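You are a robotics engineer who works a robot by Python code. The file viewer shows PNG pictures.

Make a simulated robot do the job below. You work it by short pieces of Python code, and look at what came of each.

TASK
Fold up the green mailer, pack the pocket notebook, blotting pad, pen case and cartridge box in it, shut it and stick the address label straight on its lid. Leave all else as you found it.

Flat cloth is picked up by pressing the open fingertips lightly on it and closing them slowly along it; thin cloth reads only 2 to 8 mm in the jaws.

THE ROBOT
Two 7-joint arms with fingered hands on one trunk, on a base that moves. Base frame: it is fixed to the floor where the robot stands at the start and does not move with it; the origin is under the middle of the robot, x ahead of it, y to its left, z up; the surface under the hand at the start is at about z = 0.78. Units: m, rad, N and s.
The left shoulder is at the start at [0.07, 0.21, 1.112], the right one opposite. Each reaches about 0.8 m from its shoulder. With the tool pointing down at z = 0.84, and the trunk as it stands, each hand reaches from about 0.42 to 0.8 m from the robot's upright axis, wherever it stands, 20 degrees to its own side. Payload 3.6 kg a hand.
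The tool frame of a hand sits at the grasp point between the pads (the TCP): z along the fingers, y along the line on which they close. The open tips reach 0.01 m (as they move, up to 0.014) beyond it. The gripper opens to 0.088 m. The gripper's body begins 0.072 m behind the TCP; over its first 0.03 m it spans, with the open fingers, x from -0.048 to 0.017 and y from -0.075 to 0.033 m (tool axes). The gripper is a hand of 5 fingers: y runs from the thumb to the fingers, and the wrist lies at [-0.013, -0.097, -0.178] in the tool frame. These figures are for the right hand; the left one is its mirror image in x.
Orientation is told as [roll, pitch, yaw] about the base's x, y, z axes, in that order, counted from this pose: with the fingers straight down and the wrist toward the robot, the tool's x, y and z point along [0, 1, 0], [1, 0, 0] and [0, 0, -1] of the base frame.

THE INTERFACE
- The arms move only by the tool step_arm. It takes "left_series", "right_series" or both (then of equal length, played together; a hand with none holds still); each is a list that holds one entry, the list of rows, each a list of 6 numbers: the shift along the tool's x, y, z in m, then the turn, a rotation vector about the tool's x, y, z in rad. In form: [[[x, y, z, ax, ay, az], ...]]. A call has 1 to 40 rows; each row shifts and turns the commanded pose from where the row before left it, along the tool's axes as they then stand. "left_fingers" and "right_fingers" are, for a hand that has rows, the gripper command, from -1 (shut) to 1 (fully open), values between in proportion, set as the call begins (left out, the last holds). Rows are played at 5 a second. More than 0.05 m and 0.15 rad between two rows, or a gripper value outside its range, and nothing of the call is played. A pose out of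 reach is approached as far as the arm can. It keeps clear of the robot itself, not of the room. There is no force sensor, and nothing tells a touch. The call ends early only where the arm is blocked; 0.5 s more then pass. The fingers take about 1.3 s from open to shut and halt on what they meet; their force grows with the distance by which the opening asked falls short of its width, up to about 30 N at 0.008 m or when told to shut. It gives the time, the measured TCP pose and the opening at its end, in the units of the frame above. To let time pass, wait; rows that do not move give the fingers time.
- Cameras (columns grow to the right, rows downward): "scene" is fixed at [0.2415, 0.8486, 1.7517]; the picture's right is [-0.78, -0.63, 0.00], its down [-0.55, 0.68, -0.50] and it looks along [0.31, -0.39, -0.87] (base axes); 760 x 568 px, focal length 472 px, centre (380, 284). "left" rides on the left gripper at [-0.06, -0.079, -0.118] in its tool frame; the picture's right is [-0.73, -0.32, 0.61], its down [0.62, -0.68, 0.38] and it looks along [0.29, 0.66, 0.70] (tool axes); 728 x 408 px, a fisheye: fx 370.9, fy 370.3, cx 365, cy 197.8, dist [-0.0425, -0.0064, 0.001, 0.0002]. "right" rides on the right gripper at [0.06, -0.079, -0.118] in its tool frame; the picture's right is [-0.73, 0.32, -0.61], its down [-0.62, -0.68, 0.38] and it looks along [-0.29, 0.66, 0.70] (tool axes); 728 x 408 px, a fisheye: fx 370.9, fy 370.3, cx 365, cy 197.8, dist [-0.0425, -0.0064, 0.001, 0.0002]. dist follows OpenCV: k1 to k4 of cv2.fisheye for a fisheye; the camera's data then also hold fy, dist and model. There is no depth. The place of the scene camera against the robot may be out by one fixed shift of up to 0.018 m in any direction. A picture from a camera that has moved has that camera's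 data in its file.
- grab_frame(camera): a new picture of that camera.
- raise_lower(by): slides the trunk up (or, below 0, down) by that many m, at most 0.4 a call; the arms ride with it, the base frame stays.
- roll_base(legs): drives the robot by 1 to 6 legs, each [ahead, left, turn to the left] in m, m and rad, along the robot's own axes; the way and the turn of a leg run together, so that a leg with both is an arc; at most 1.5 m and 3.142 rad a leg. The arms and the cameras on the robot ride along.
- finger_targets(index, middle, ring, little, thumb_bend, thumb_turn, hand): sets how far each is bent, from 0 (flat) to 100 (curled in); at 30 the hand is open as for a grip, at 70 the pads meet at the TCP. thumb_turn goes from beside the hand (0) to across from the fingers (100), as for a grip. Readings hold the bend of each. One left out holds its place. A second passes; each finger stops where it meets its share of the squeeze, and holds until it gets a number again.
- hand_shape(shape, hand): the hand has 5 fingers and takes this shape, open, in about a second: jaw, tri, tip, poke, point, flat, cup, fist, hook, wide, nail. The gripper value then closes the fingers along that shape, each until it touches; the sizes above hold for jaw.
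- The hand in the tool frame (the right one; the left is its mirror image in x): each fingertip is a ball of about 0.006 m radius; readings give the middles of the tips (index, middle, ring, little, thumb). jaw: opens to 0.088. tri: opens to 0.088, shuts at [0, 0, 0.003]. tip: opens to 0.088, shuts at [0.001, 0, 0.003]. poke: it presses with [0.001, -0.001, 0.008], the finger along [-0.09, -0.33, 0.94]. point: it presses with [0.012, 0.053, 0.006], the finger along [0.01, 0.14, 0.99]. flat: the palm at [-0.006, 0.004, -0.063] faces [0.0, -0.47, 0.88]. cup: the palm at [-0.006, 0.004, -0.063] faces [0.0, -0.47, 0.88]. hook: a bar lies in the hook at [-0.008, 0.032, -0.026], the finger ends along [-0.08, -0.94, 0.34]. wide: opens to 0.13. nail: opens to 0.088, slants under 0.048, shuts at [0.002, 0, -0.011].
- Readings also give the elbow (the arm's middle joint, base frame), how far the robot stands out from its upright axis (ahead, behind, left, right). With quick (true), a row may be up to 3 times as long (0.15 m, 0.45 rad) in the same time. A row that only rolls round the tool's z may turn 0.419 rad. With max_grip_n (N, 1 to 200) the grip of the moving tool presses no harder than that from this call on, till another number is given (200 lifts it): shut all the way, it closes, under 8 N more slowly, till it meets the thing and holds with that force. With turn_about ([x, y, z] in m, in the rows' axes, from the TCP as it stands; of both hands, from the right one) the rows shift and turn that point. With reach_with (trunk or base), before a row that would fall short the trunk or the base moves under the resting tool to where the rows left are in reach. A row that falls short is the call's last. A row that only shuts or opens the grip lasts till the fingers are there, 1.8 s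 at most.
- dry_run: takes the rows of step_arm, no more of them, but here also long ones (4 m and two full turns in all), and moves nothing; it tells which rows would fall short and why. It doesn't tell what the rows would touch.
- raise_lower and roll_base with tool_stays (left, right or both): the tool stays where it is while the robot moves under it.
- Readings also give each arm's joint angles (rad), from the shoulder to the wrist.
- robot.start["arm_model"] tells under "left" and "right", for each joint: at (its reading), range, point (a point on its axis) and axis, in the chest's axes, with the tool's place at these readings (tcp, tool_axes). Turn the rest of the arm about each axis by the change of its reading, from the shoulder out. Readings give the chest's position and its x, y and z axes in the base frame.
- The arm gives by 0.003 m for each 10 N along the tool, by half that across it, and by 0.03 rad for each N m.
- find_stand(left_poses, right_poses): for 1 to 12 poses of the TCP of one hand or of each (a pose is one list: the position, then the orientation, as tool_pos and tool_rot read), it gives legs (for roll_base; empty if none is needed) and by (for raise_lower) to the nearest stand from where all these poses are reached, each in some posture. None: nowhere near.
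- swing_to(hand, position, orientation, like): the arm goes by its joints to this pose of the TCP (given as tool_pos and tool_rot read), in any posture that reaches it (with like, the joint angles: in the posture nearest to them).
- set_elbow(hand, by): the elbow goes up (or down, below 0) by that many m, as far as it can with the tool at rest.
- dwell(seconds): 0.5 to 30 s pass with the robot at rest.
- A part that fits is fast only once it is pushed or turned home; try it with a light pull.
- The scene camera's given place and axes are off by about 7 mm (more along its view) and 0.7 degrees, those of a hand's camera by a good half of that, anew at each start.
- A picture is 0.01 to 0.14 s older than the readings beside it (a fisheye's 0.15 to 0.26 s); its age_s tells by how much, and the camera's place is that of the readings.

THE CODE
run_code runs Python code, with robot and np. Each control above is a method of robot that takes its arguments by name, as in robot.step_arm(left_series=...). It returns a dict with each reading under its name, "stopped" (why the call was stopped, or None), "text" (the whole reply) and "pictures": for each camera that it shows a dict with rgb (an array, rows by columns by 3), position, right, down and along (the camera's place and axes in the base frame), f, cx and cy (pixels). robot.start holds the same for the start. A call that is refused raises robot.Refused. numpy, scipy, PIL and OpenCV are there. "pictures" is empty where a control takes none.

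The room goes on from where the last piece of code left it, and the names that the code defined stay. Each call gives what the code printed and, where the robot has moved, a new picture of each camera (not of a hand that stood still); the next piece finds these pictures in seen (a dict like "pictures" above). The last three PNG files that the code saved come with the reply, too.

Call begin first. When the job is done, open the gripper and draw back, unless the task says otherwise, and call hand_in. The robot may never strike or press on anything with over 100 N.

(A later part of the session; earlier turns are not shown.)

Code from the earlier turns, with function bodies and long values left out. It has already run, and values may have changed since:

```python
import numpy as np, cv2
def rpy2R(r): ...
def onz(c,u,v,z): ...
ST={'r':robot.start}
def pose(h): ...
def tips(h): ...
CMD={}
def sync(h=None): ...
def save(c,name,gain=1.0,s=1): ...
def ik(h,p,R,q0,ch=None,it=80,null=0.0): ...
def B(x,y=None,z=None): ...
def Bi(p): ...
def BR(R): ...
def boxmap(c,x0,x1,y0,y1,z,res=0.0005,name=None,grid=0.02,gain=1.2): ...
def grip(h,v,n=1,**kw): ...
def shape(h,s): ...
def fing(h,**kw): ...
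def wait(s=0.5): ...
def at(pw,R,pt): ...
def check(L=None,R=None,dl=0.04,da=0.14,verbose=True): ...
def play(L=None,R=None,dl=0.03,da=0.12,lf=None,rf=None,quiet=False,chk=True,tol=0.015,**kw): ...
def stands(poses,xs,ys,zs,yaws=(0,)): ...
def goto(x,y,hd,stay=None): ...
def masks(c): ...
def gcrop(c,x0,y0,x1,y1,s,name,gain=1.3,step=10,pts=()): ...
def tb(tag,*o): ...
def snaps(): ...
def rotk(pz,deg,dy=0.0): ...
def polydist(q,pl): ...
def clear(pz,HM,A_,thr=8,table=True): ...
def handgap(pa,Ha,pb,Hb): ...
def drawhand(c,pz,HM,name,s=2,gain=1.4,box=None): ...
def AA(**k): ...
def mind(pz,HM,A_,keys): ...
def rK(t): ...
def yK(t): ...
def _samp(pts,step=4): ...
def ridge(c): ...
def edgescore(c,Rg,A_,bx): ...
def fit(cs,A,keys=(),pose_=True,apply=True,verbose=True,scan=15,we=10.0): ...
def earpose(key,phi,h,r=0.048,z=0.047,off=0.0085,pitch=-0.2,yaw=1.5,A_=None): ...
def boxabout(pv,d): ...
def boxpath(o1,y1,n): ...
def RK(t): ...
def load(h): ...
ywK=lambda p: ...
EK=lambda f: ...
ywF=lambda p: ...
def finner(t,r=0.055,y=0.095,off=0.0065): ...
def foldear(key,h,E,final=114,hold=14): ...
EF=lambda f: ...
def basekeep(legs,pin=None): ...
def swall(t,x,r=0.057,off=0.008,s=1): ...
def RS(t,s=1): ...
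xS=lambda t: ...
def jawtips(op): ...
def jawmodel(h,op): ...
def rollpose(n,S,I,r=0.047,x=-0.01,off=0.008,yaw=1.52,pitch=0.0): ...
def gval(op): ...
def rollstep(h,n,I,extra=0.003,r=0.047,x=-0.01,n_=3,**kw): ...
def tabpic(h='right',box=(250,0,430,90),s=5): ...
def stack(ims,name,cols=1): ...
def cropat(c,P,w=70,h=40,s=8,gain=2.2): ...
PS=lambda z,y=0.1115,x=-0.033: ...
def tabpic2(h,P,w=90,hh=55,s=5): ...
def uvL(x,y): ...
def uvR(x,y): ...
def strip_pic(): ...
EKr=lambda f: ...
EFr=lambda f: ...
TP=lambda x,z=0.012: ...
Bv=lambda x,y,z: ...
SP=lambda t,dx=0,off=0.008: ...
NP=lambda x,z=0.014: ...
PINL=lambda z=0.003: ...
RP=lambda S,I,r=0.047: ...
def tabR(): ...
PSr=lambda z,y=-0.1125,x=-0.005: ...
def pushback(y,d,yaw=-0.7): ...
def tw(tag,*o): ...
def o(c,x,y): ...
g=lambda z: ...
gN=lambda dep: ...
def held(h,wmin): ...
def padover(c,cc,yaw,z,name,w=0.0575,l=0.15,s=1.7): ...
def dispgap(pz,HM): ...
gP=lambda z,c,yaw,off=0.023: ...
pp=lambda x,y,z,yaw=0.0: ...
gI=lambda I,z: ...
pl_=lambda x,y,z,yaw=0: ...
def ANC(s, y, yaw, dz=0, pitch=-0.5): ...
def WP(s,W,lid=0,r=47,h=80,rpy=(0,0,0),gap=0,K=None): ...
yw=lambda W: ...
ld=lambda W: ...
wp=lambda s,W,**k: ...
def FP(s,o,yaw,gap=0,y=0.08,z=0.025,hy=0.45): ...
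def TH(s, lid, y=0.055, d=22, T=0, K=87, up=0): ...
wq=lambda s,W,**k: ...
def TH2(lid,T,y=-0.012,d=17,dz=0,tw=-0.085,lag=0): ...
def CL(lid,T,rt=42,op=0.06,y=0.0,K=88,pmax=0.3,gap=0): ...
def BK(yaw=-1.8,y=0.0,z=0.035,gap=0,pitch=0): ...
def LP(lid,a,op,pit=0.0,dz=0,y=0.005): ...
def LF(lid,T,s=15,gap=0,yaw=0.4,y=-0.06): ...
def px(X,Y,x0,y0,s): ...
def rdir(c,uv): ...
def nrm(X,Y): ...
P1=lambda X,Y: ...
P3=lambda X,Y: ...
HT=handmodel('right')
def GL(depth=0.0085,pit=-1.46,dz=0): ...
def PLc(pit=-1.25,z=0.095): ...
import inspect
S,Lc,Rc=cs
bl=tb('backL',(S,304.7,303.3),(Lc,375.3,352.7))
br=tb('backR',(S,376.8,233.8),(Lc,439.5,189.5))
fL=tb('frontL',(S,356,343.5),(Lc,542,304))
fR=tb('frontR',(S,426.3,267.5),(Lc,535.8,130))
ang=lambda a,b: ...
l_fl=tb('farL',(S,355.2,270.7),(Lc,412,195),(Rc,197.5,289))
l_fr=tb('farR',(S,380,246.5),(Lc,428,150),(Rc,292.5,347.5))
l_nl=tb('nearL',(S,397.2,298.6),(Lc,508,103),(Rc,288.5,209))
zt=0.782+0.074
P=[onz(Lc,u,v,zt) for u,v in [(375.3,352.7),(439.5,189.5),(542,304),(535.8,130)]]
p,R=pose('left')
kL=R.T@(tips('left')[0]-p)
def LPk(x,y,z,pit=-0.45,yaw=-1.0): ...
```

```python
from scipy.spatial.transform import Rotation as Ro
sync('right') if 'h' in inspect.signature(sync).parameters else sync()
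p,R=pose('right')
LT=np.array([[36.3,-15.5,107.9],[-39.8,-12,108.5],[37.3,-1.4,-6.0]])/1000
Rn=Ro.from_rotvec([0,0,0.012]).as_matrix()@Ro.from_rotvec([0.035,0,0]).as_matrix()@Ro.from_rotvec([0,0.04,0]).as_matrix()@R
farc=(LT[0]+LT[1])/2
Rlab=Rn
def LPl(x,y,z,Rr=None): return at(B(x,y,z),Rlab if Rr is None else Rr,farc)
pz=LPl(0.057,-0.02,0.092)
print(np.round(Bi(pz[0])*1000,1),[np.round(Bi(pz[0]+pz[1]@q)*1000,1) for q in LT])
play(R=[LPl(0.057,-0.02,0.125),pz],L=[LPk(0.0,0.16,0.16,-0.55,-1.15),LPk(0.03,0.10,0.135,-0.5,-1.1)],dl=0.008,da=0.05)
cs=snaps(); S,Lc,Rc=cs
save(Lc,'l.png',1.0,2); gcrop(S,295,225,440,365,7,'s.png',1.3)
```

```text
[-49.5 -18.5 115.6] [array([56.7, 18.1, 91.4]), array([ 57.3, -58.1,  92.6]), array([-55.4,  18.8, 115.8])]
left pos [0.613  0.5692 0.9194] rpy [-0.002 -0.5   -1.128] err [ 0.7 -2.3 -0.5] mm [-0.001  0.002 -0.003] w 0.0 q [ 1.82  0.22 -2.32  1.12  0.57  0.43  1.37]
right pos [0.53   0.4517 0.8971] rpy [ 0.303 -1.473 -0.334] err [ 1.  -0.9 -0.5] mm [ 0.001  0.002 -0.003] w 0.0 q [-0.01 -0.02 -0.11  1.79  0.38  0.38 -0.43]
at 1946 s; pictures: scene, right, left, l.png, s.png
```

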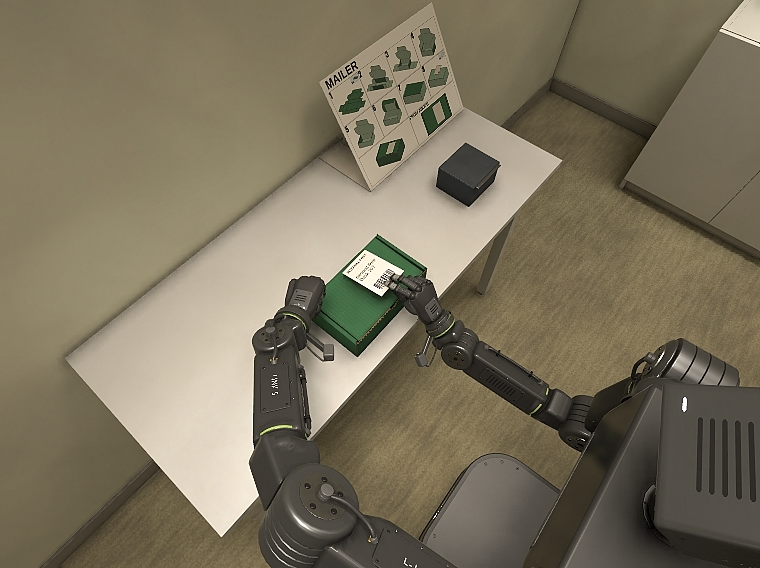

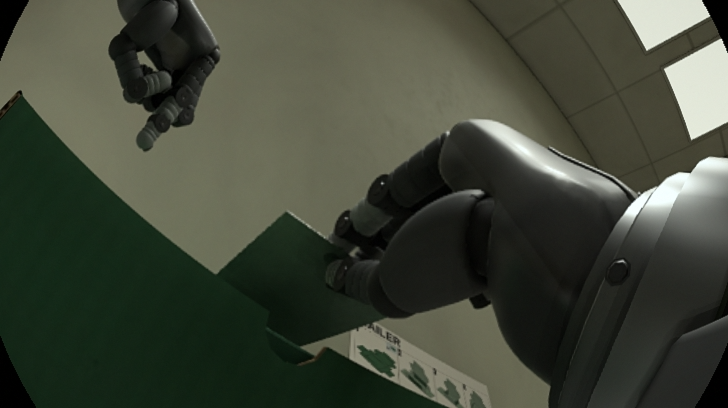

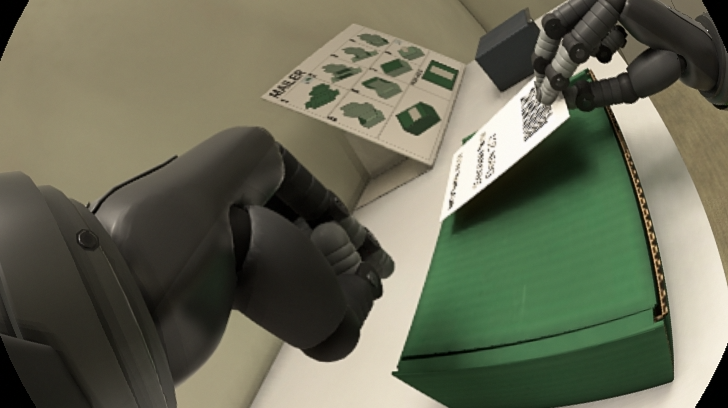

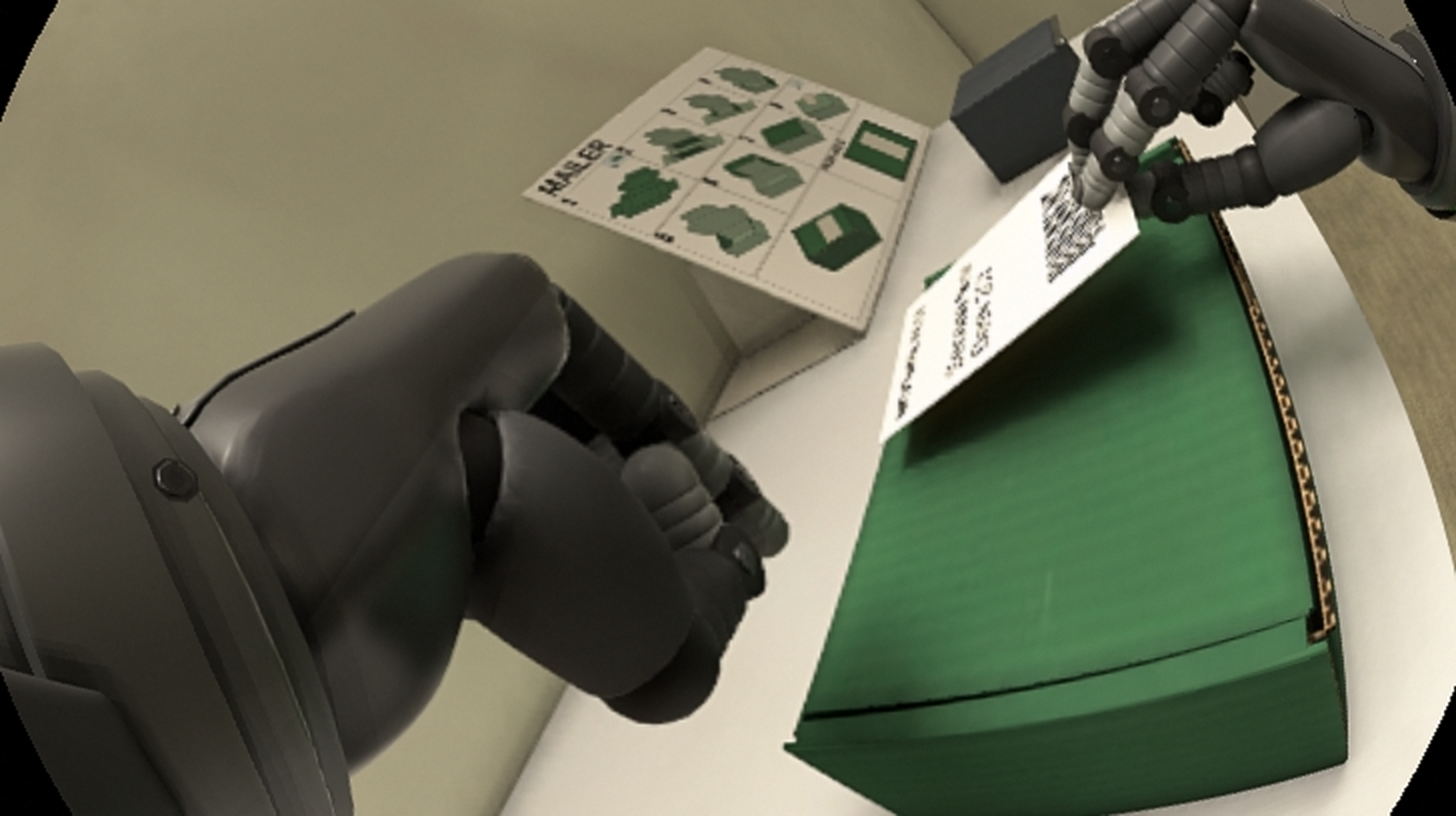

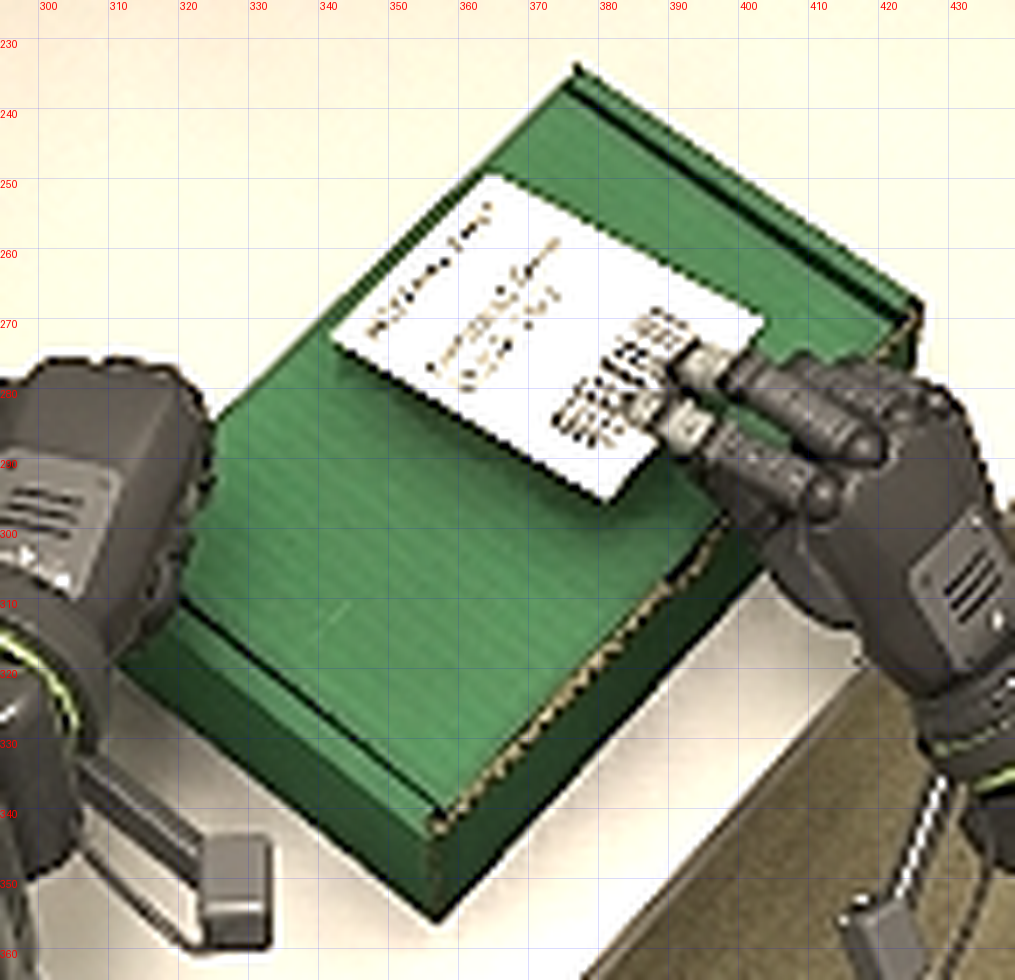

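```python
gcrop(Lc,425,50,660,240,5,'l.png',1.0)
l_fl=tb('farL',(S,341.3,272.8),(Lc,440.5,220.5))
l_fr=tb('farR',(S,364.3,249),(Lc,453,155))
l_nl=tb('nearL',(S,381.2,296.6),(Lc,569.5,117),(Rc,287,211))
print(ang(l_fl,l_fr)-90,ang(l_fl,l_nl))
l_nr=onz(S,404,270.2,l_nl[2]+l_fr[2]-l_fl[2]); print(np.round(Bi(l_nr)*1000,1),ang(l_fr,l_nr),ang(l_nl,l_nr)-90)
print(np.round(np.array([Bi(t) for t in tips('right')])*1000,1))
gcrop(Rc,200,190,430,380,5,'r.png',2.5)
```

```text
farL [54.5 17.7 90.1] [1.4 1.4]
farR [ 57.3 -59.7  91.8] [0.2 0.2]
nearL [-55.2  17.6 113. ] [1.1 1.4 2.1]
2.06994877045355 0.05367443152076161
[-52.8 -61.8 114.7] 1.1315811213669724 1.7524420932007416
[[ -44.9  -11.8  119. ]
 [ -45.1  -27.7  119.8]
 [-103.9  -40.   115.7]
 [-107.5  -50.2  115.2]
 [ -47.5  -18.7  109.6]]
at 1946 s; pictures: l.png, r.png
```

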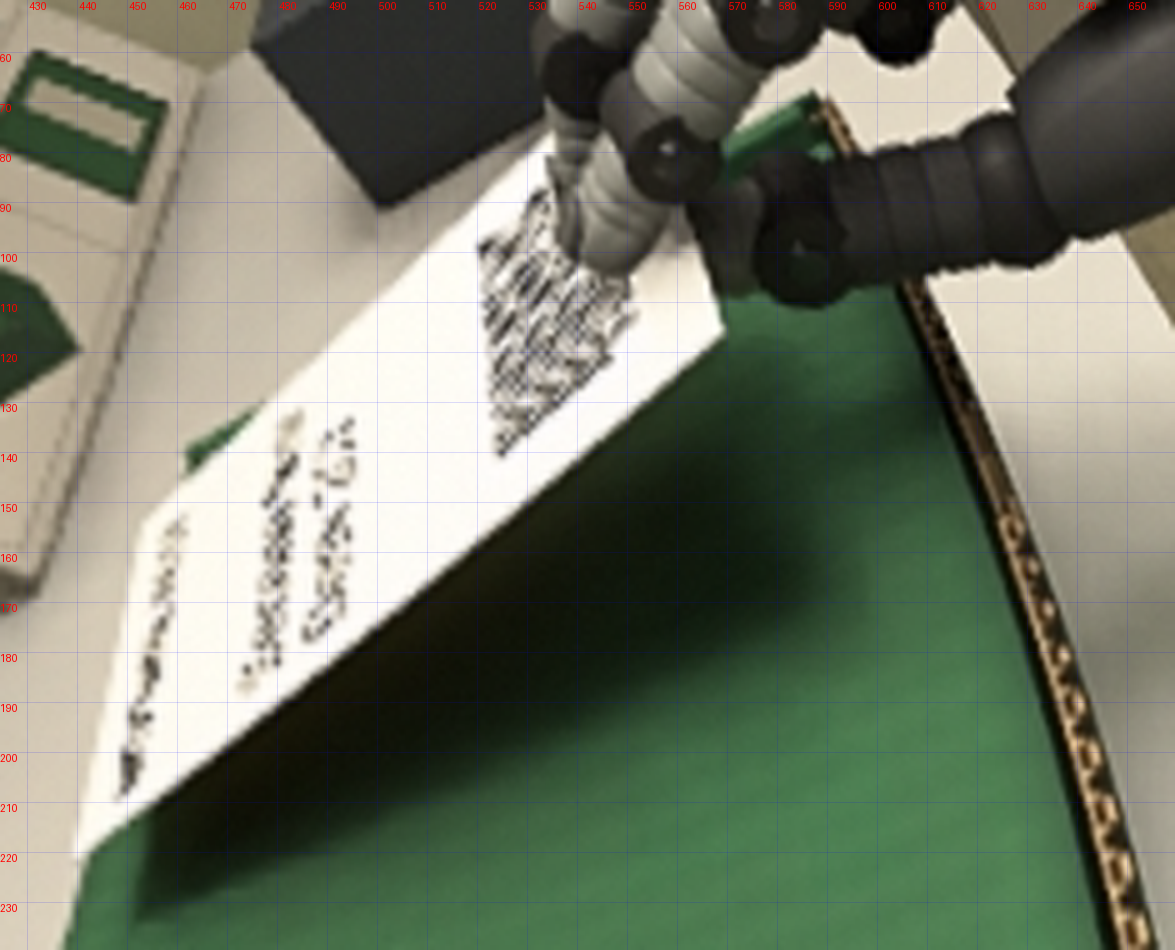

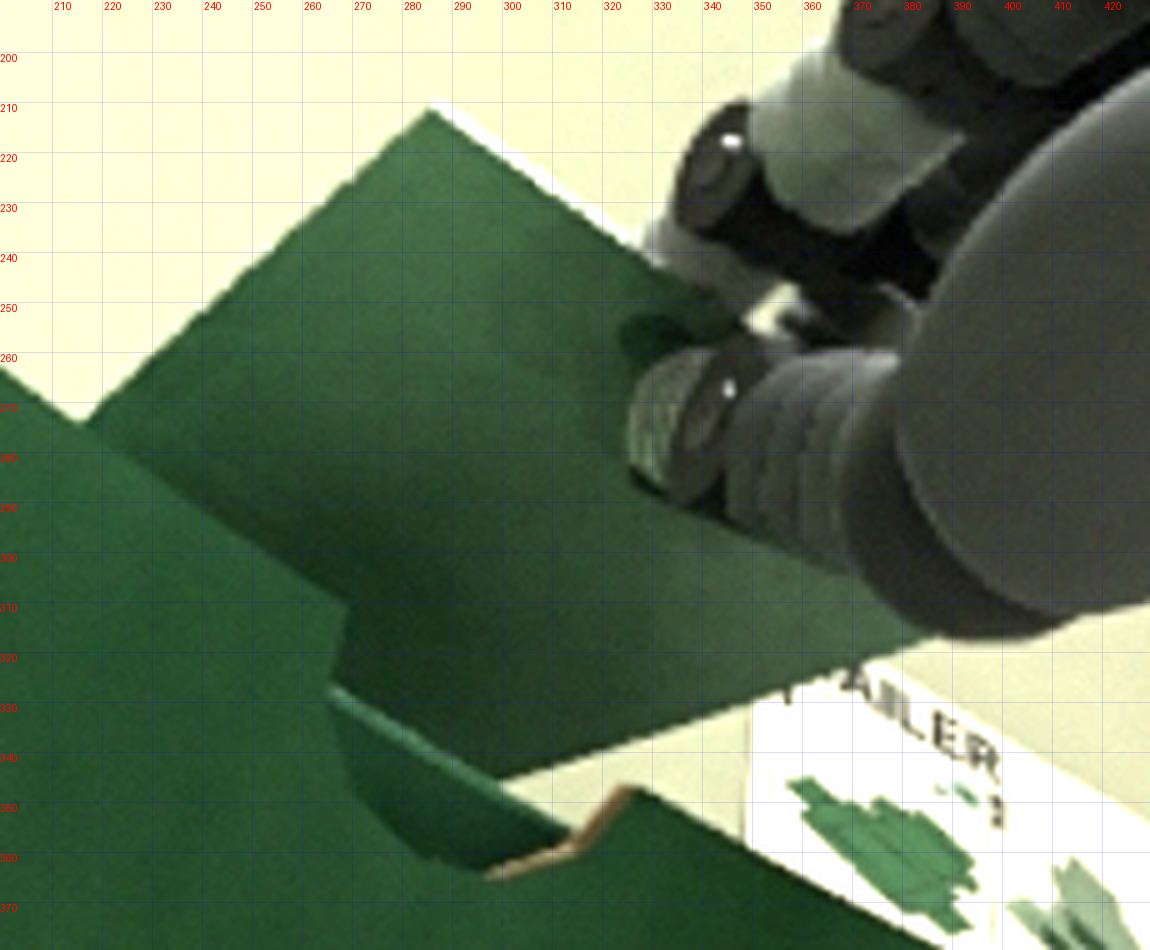

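```python
Rlab=Ro.from_rotvec([0,0,-0.013]).as_matrix()@Ro.from_rotvec([0.012,0,0]).as_matrix()@Rlab
play(R=[LPl(0.0575,-0.0192,0.080)],L=[LPk(0.04,0.06,0.125,-0.45,-1.05)],dl=0.004,da=0.05)
cs=snaps(); S,Lc,Rc=cs
save(Lc,'l.png',1.0,2); gcrop(S,295,225,440,365,7,'s.png',1.3)
```

```text
left pos [0.6224 0.5298 0.9093] rpy [-0.001 -0.445 -1.078] err [ 1.1 -1.3 -0.7] mm [ 0.004  0.003 -0.003] w 0.0 q [ 1.75  0.1  -2.24  0.99  0.29  0.35  1.66]
right pos [0.5296 0.4532 0.8842] rpy [ 0.391 -1.469 -0.433] err [ 0.  -1.3 -1.4] mm [-0.002  0.003 -0.001] w 0.0 q [-0.02 -0.02 -0.12  1.74  0.38  0.44 -0.42]
at 1949 s; pictures: scene, right, left, l.png, s.png
```

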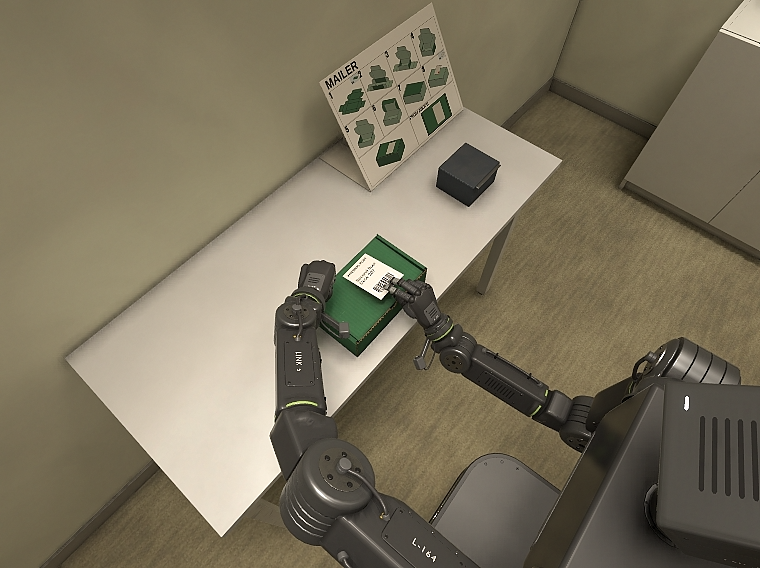

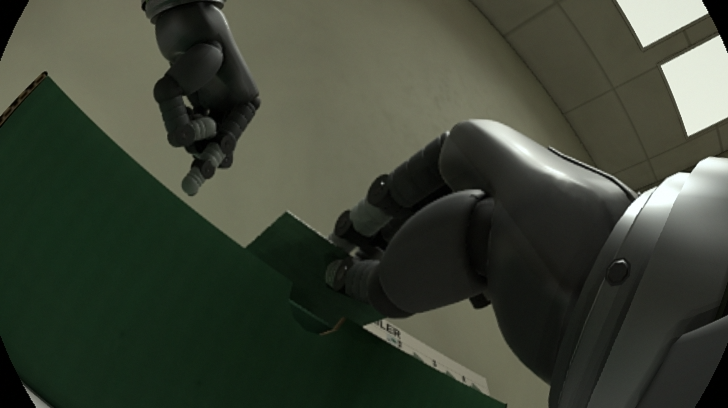

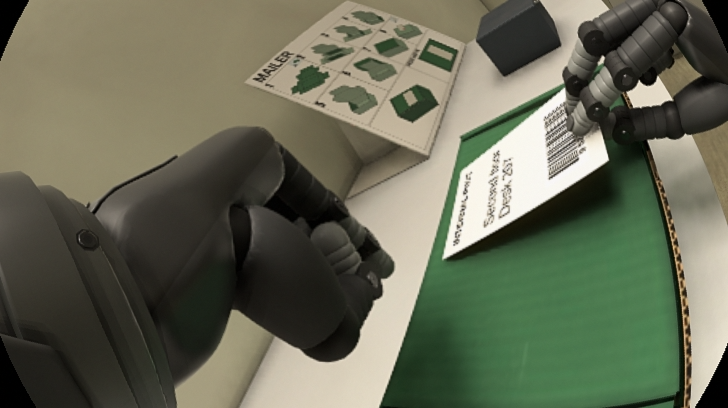

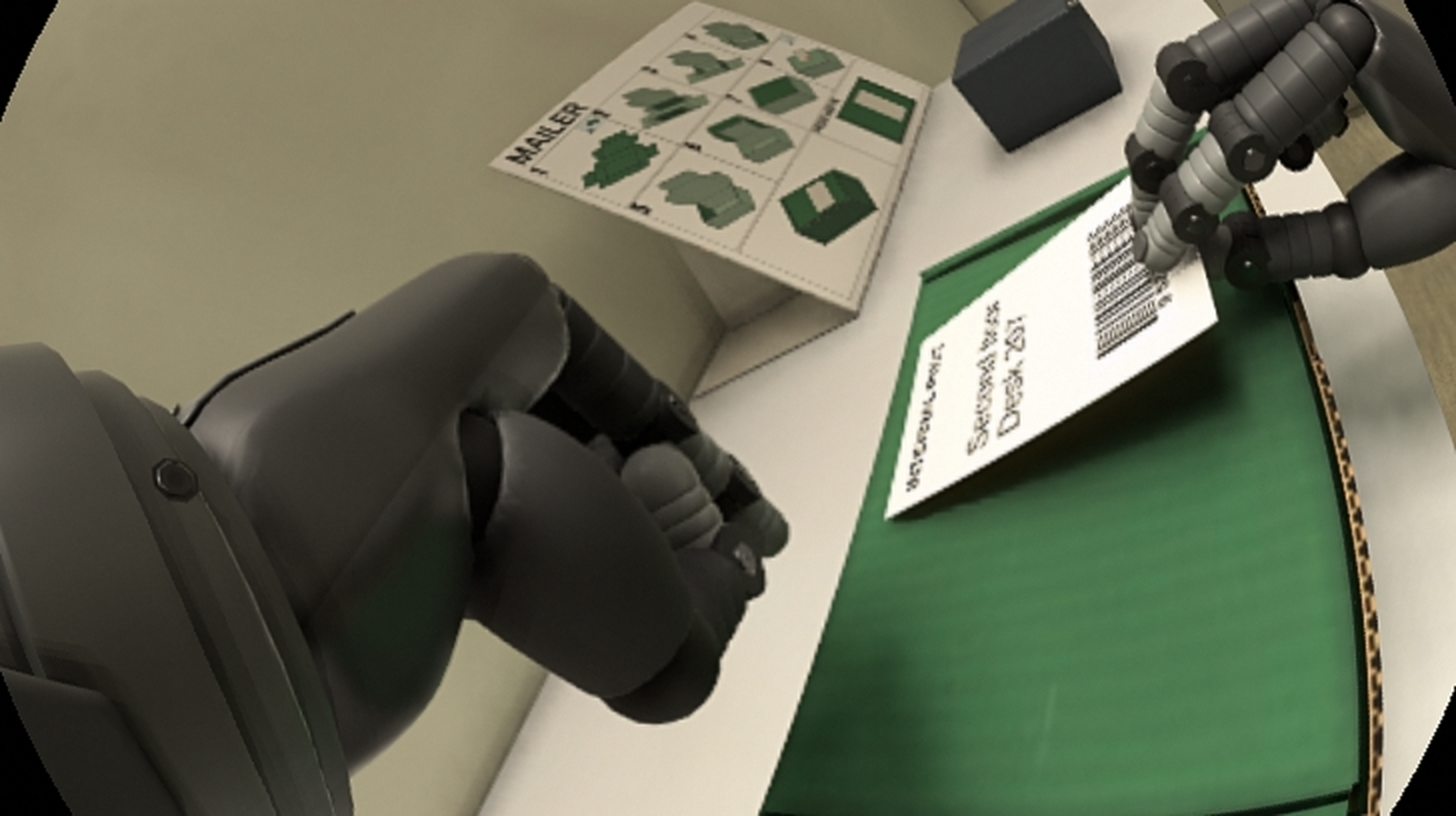

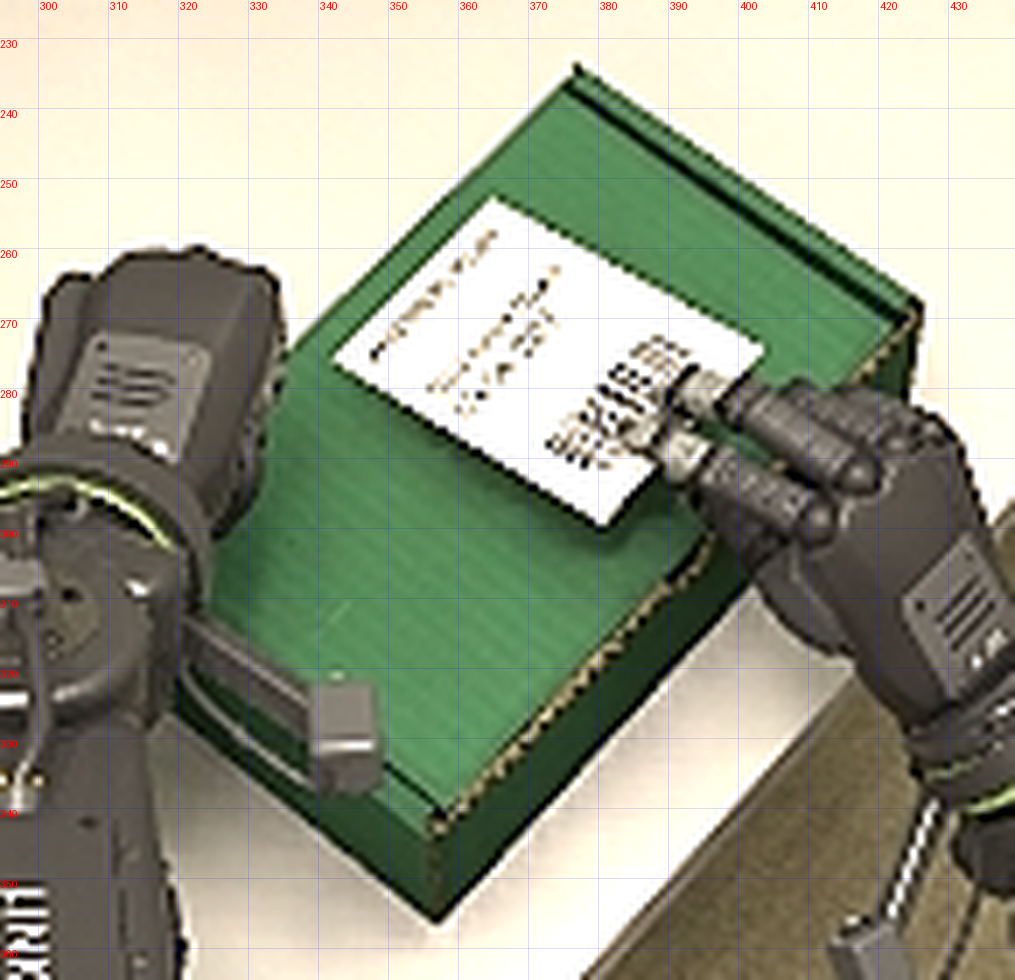

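```python
gcrop(Lc,400,110,520,300,6,'l.png',1.0)
l_fl=tb('farL',(S,341.8,276),(Lc,443,259))
l_fr=tb('farR',(S,365,252.3),(Lc,461,172))
l_nl=tb('nearL',(S,380.8,299.8),(Lc,609,160),(Rc,287,211))
print(ang(l_fl,l_fr)-90,ang(l_fl,l_nl))
l_nr=onz(S,404,274.3,l_nl[2]+l_fr[2]-l_fl[2]); print(np.round(Bi(l_nr)*1000,1),ang(l_fr,l_nr),ang(l_nl,l_nr)-90)
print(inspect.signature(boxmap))
zt=0.782+0.074
for u,v in [(443,259),(461,172),(460,138),(381,406),(420,290)]: print(np.round(Bi(onz(Lc,u,v,zt))*1000,1))
```

```text
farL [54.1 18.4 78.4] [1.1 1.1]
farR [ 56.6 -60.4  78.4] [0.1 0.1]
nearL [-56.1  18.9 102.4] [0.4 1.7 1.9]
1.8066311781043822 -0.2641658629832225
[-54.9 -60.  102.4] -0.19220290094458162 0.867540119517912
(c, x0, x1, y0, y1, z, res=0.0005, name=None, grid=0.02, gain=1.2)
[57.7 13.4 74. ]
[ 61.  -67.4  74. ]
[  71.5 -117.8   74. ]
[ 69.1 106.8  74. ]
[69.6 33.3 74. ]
at 1949 s; pictures: l.png
```

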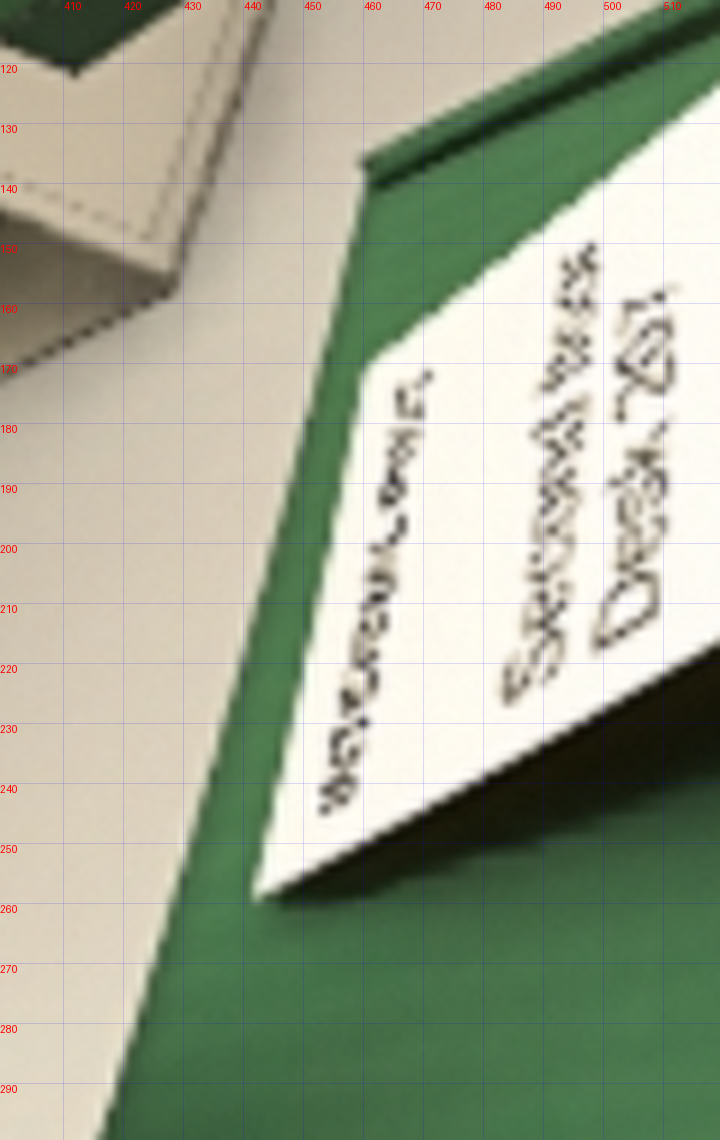

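```python
play(R=[LPl(0.0578,-0.019,0.072)],L=[LPk(0.042,0.02,0.115,-0.45,-1.05)],dl=0.004,da=0.05)
cs=snaps(); S,Lc,Rc=cs
save(Lc,'l.png',1.0,2); gcrop(S,295,225,440,365,7,'s.png',1.3); gcrop(Rc,200,190,430,380,5,'r.png',3)
print(np.round(np.array([Bi(t) for t in tips('right')])*1000,1))
```

```text
left pos [0.6227 0.4894 0.8998] rpy [-0.001 -0.445 -1.078] err [ 0.5 -1.7 -0.2] mm [ 0.004  0.003 -0.003] w 0.0 q [ 1.71 -0.02 -2.26  0.86  0.29  0.35  1.71]
right pos [0.5298 0.4548 0.8776] rpy [ 0.397 -1.47  -0.438] err [-0.1  0.1 -0. ] mm [-0.001  0.002 -0.   ] w 0.0 q [-0.01 -0.02 -0.13  1.72  0.38  0.46 -0.42]
[[ -45.3   -8.8   99.5]
 [ -45.7  -23.3   99.5]
 [-104.4  -36.5   95.8]
 [-108.1  -46.6   95.3]
 [ -47.8  -15.6   90. ]]
at 1952 s; pictures: scene, right, left, l.png, s.png, r.png
```

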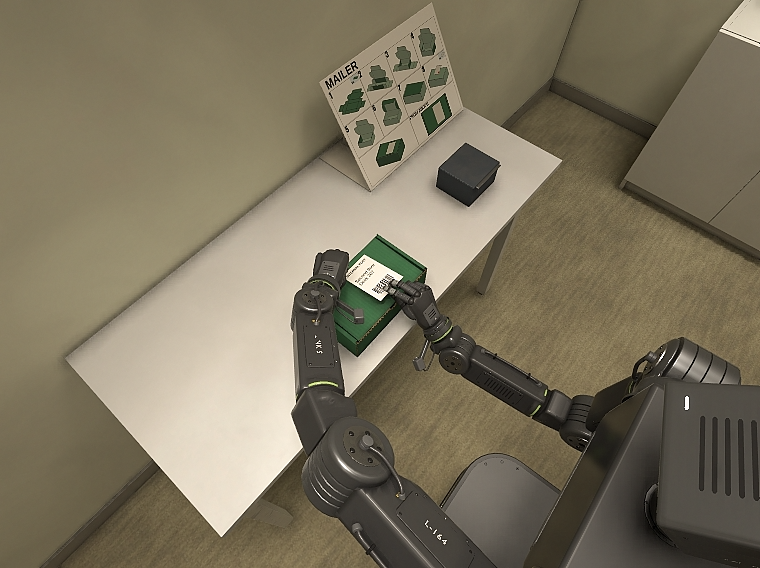

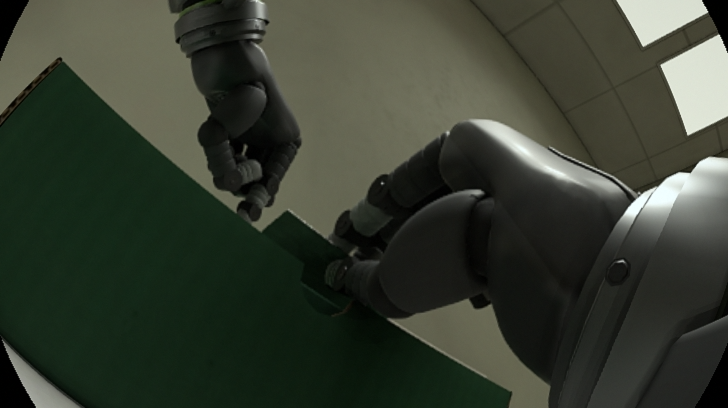

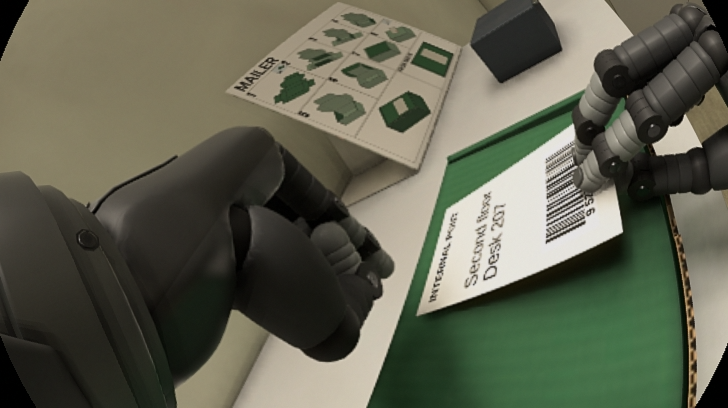

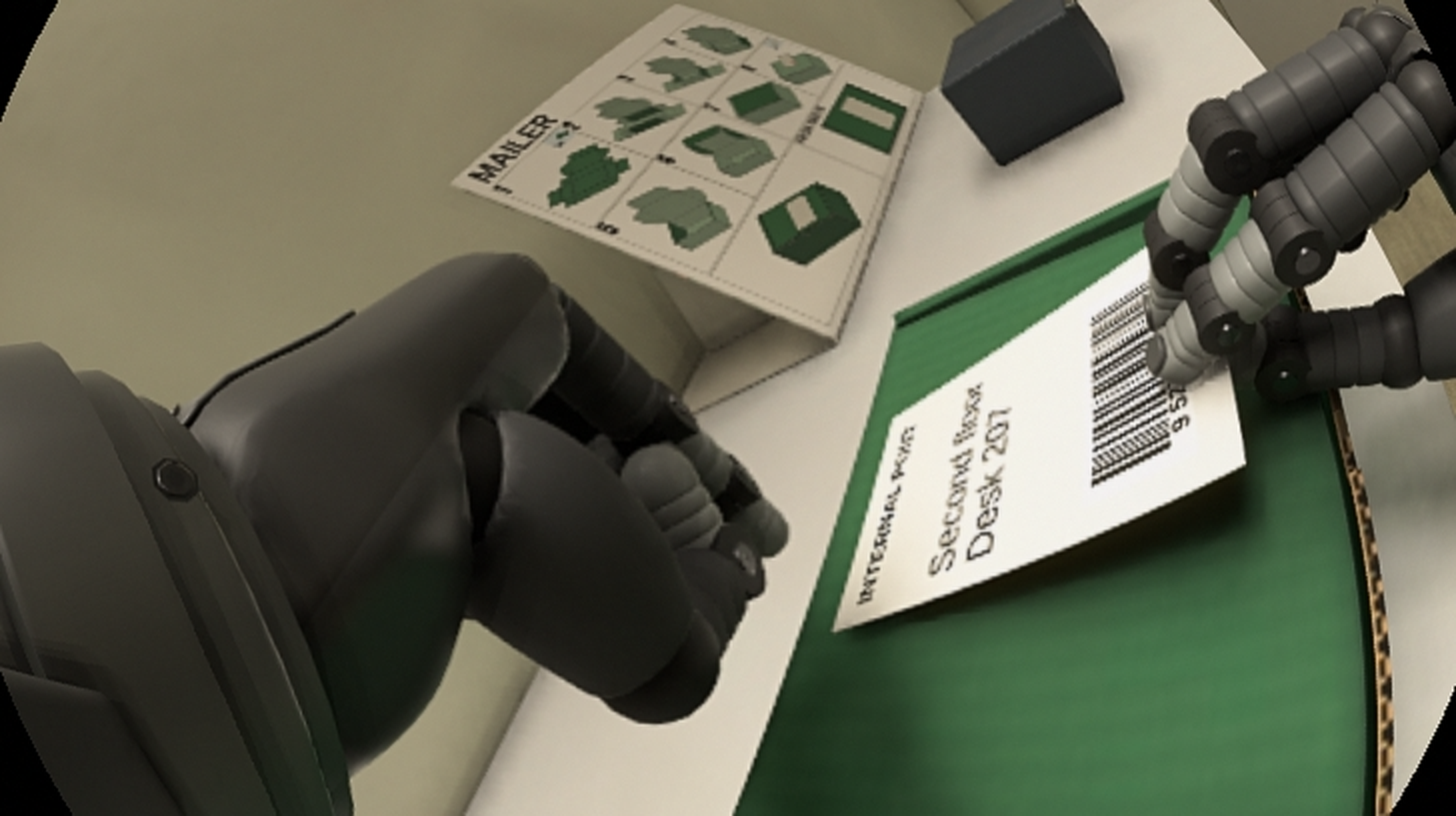

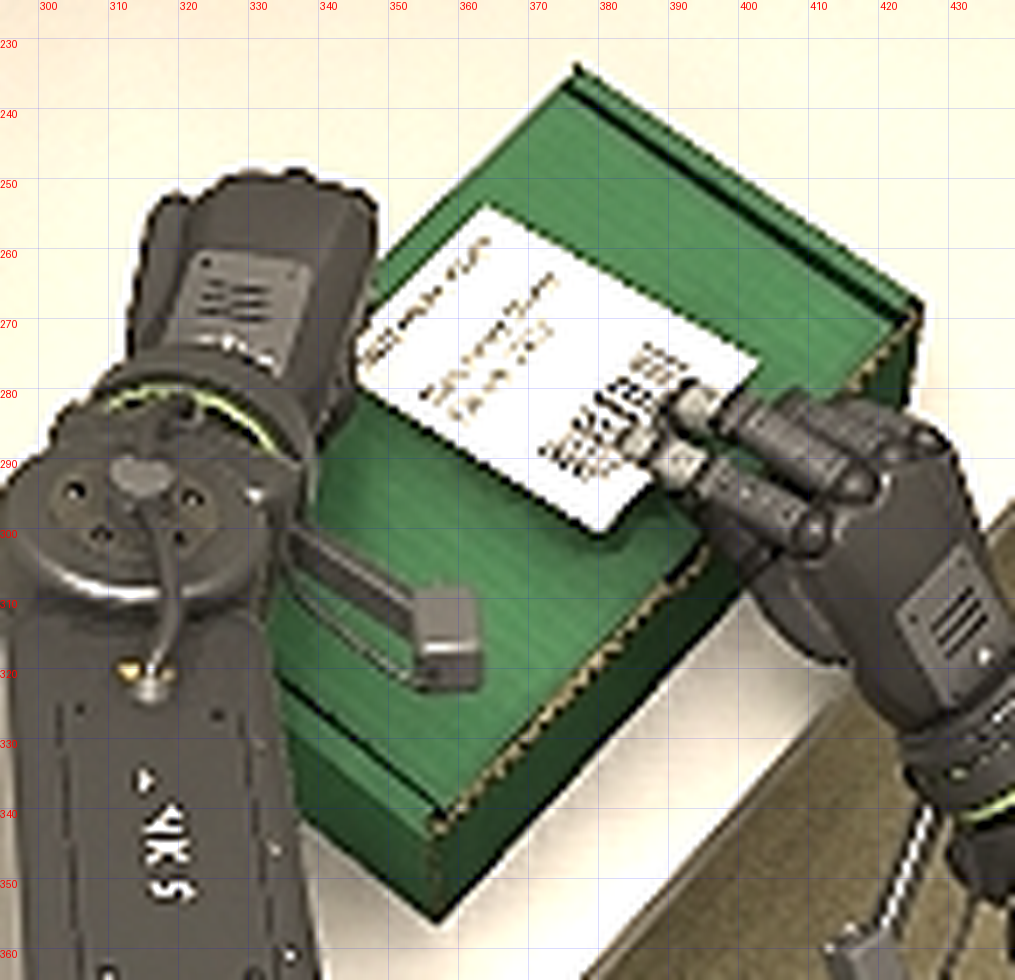

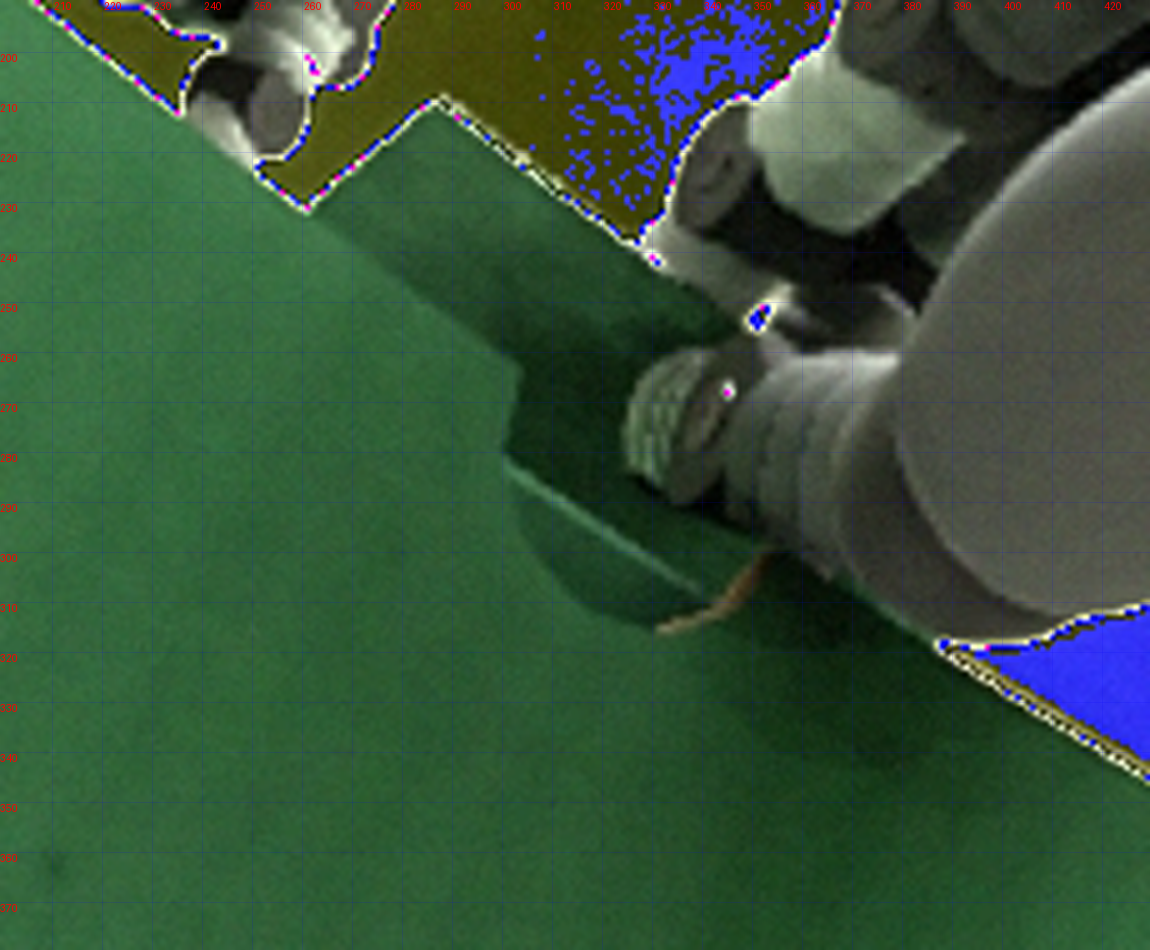

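```python
l_fl=Bi(onz(Lc,417,315,0.782+0.073)); l_fr=Bi(onz(Lc,445.5,209,0.782+0.073))
print(np.round(l_fl*1000,1),np.round(l_fr*1000,1))
tb('farR',(S,363.7,253.5),(Lc,445.5,209)); tb('nearL',(S,380,301.3),(Lc,622.5,232),(Rc,287,209.5))
for u,v in [(447,160),(367,406),(410,280)]: print(np.round(Bi(onz(Lc,u,v,0.782+0.073))*1000,1))
check(L=[LPk(0.046,-0.02,0.10,-0.45,-1.05),LPk(0.046,-0.02,0.075,-0.45,-1.05)])
play(L=[LPk(0.046,-0.02,0.105,-0.45,-1.05),LPk(0.046,-0.02,0.09,-0.45,-1.05)],dl=0.006)
wait(0.5)
print(np.round(Bi(tips('left')[0])*1000,1))
for z in (0.085,0.082,0.080):
    play(L=[LPk(0.046,-0.02,z,-0.45,-1.05)],dl=0.002,quiet=True); wait(0.5)
    print(z,np.round(Bi(tips('left')[0])*1000,1),np.round((pose('left')[0]-CMD['left'][0])*1000,1),ST['r']['left_bend'][0])
cs=snaps(); S,Lc,Rc=cs
save(Lc,'l.png',1.0,2)
```

```text
[57.4 18.2 73. ] [ 59.3 -58.6  73. ]
farR [ 59.3 -58.6  73. ] [0. 0.]
nearL [-54.6  19.4  94.8] [0.3 1.2 1.2]
[  71.4 -115.2   73. ]
[70.3 71.  73. ]
[71.9 -7.  73. ]
check 3 ok
left pos [0.6266 0.4495 0.8734] rpy [-0.001 -0.445 -1.078] err [ 1.4 -1.5 -1.6] mm [ 0.004  0.003 -0.003] w 0.0 q [ 1.55 -0.15 -2.09  0.6  -0.08  0.41  1.93]
[ 47.3 -21.3  88.5]
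0.085 [ 46.3 -22.3  83.5] [ 0.3 -2.3 -1.5] 71.0
0.082 [ 46.7 -21.1  82.6] [ 1.2 -0.8 -0.2] 71.0
0.08 [ 49.1 -22.5  81.2] [ 2.4 -1.2 -0.5] 71.0
at 1960 s; pictures: scene, left, l.png
```

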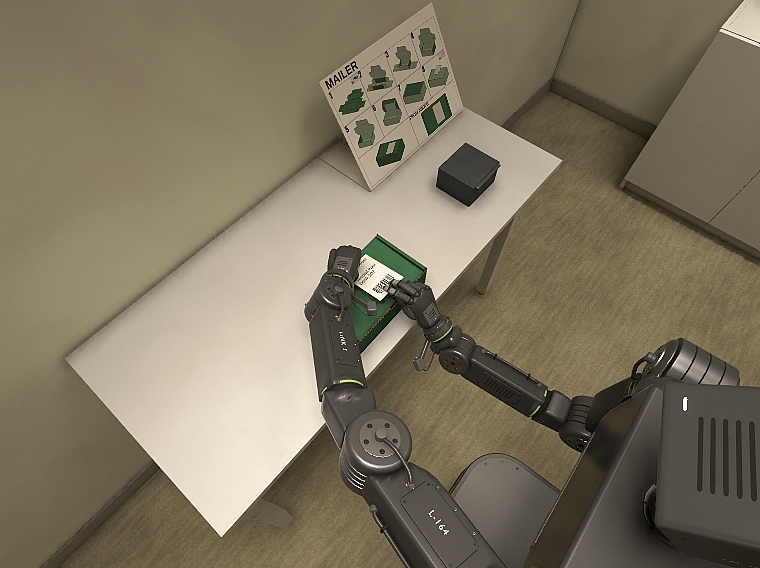

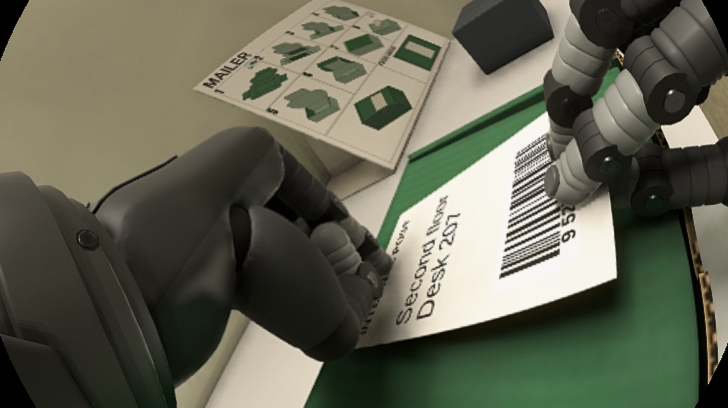

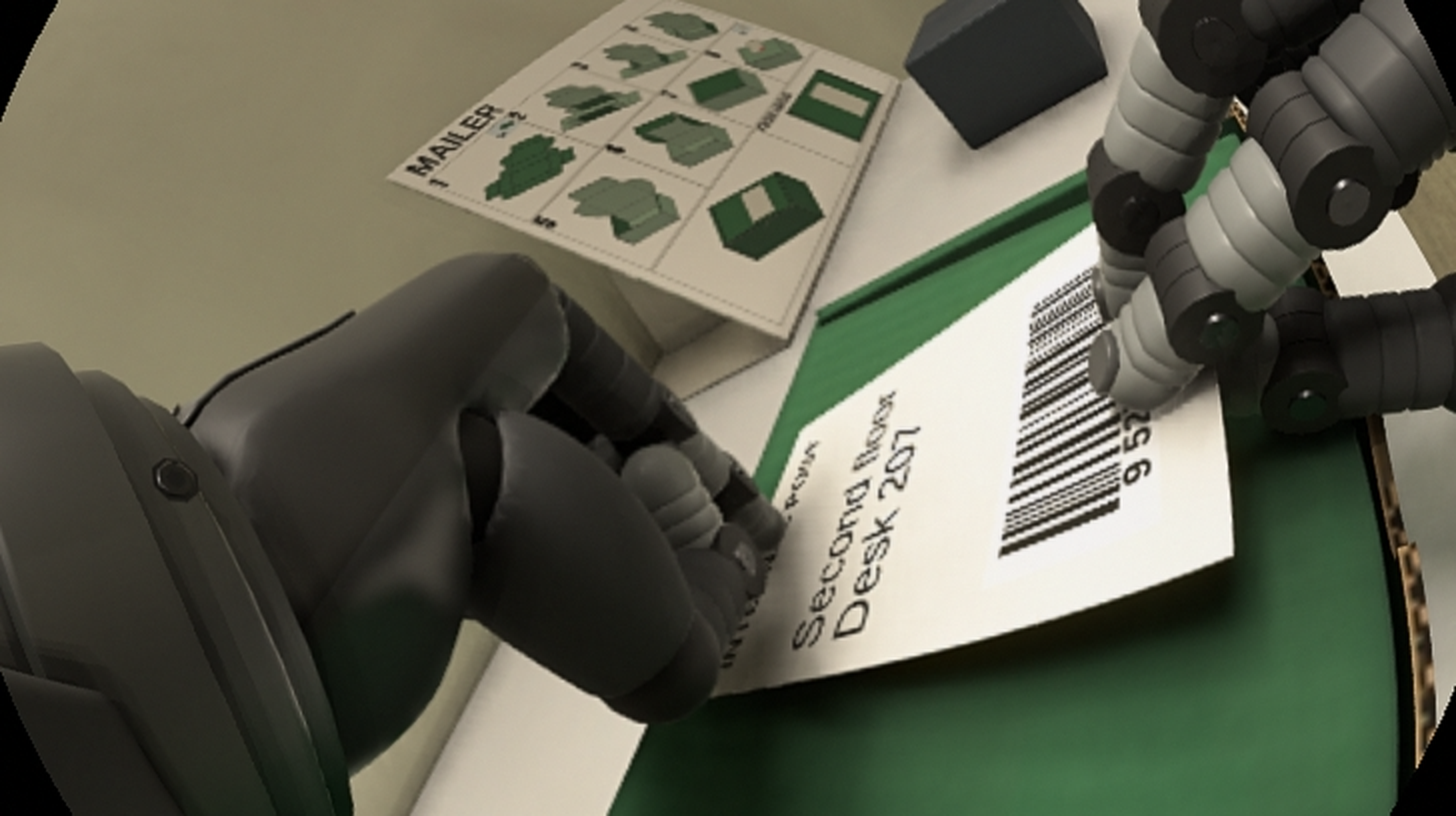

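```python
for z in (0.078,0.0765):
    play(L=[LPk(0.046,-0.02,z,-0.45,-1.05)],dl=0.002,quiet=True); wait(0.5)
    print(z,np.round(Bi(tips('left')[0])*1000,1),np.round((pose('left')[0]-CMD['left'][0])*1000,1),ST['r']['left_bend'][0])
cs=snaps(); S,Lc,Rc=cs
save(Lc,'l.png',1.0,2)
print(np.round(np.array([Bi(t) for t in tips('right')])*1000,1), ST['r']['right_bend'])
```

```text
0.078 [ 48.5 -21.5  78.7] [ 2.6 -1.2  0.7] 70.0
0.0765 [ 47.5 -19.8  79.4] [1.  1.3 1.9] 70.0
[[ -45.4  -10.6   99.9]
 [ -45.7  -24.5   99. ]
 [-104.6  -36.6   96. ]
 [-108.3  -46.7   95.4]
 [ -47.1  -16.2   90.7]] [70.0, 71.0, 100.0, 100.0, 71.0, 100.0]
at 1963 s; pictures: scene, l.png
```

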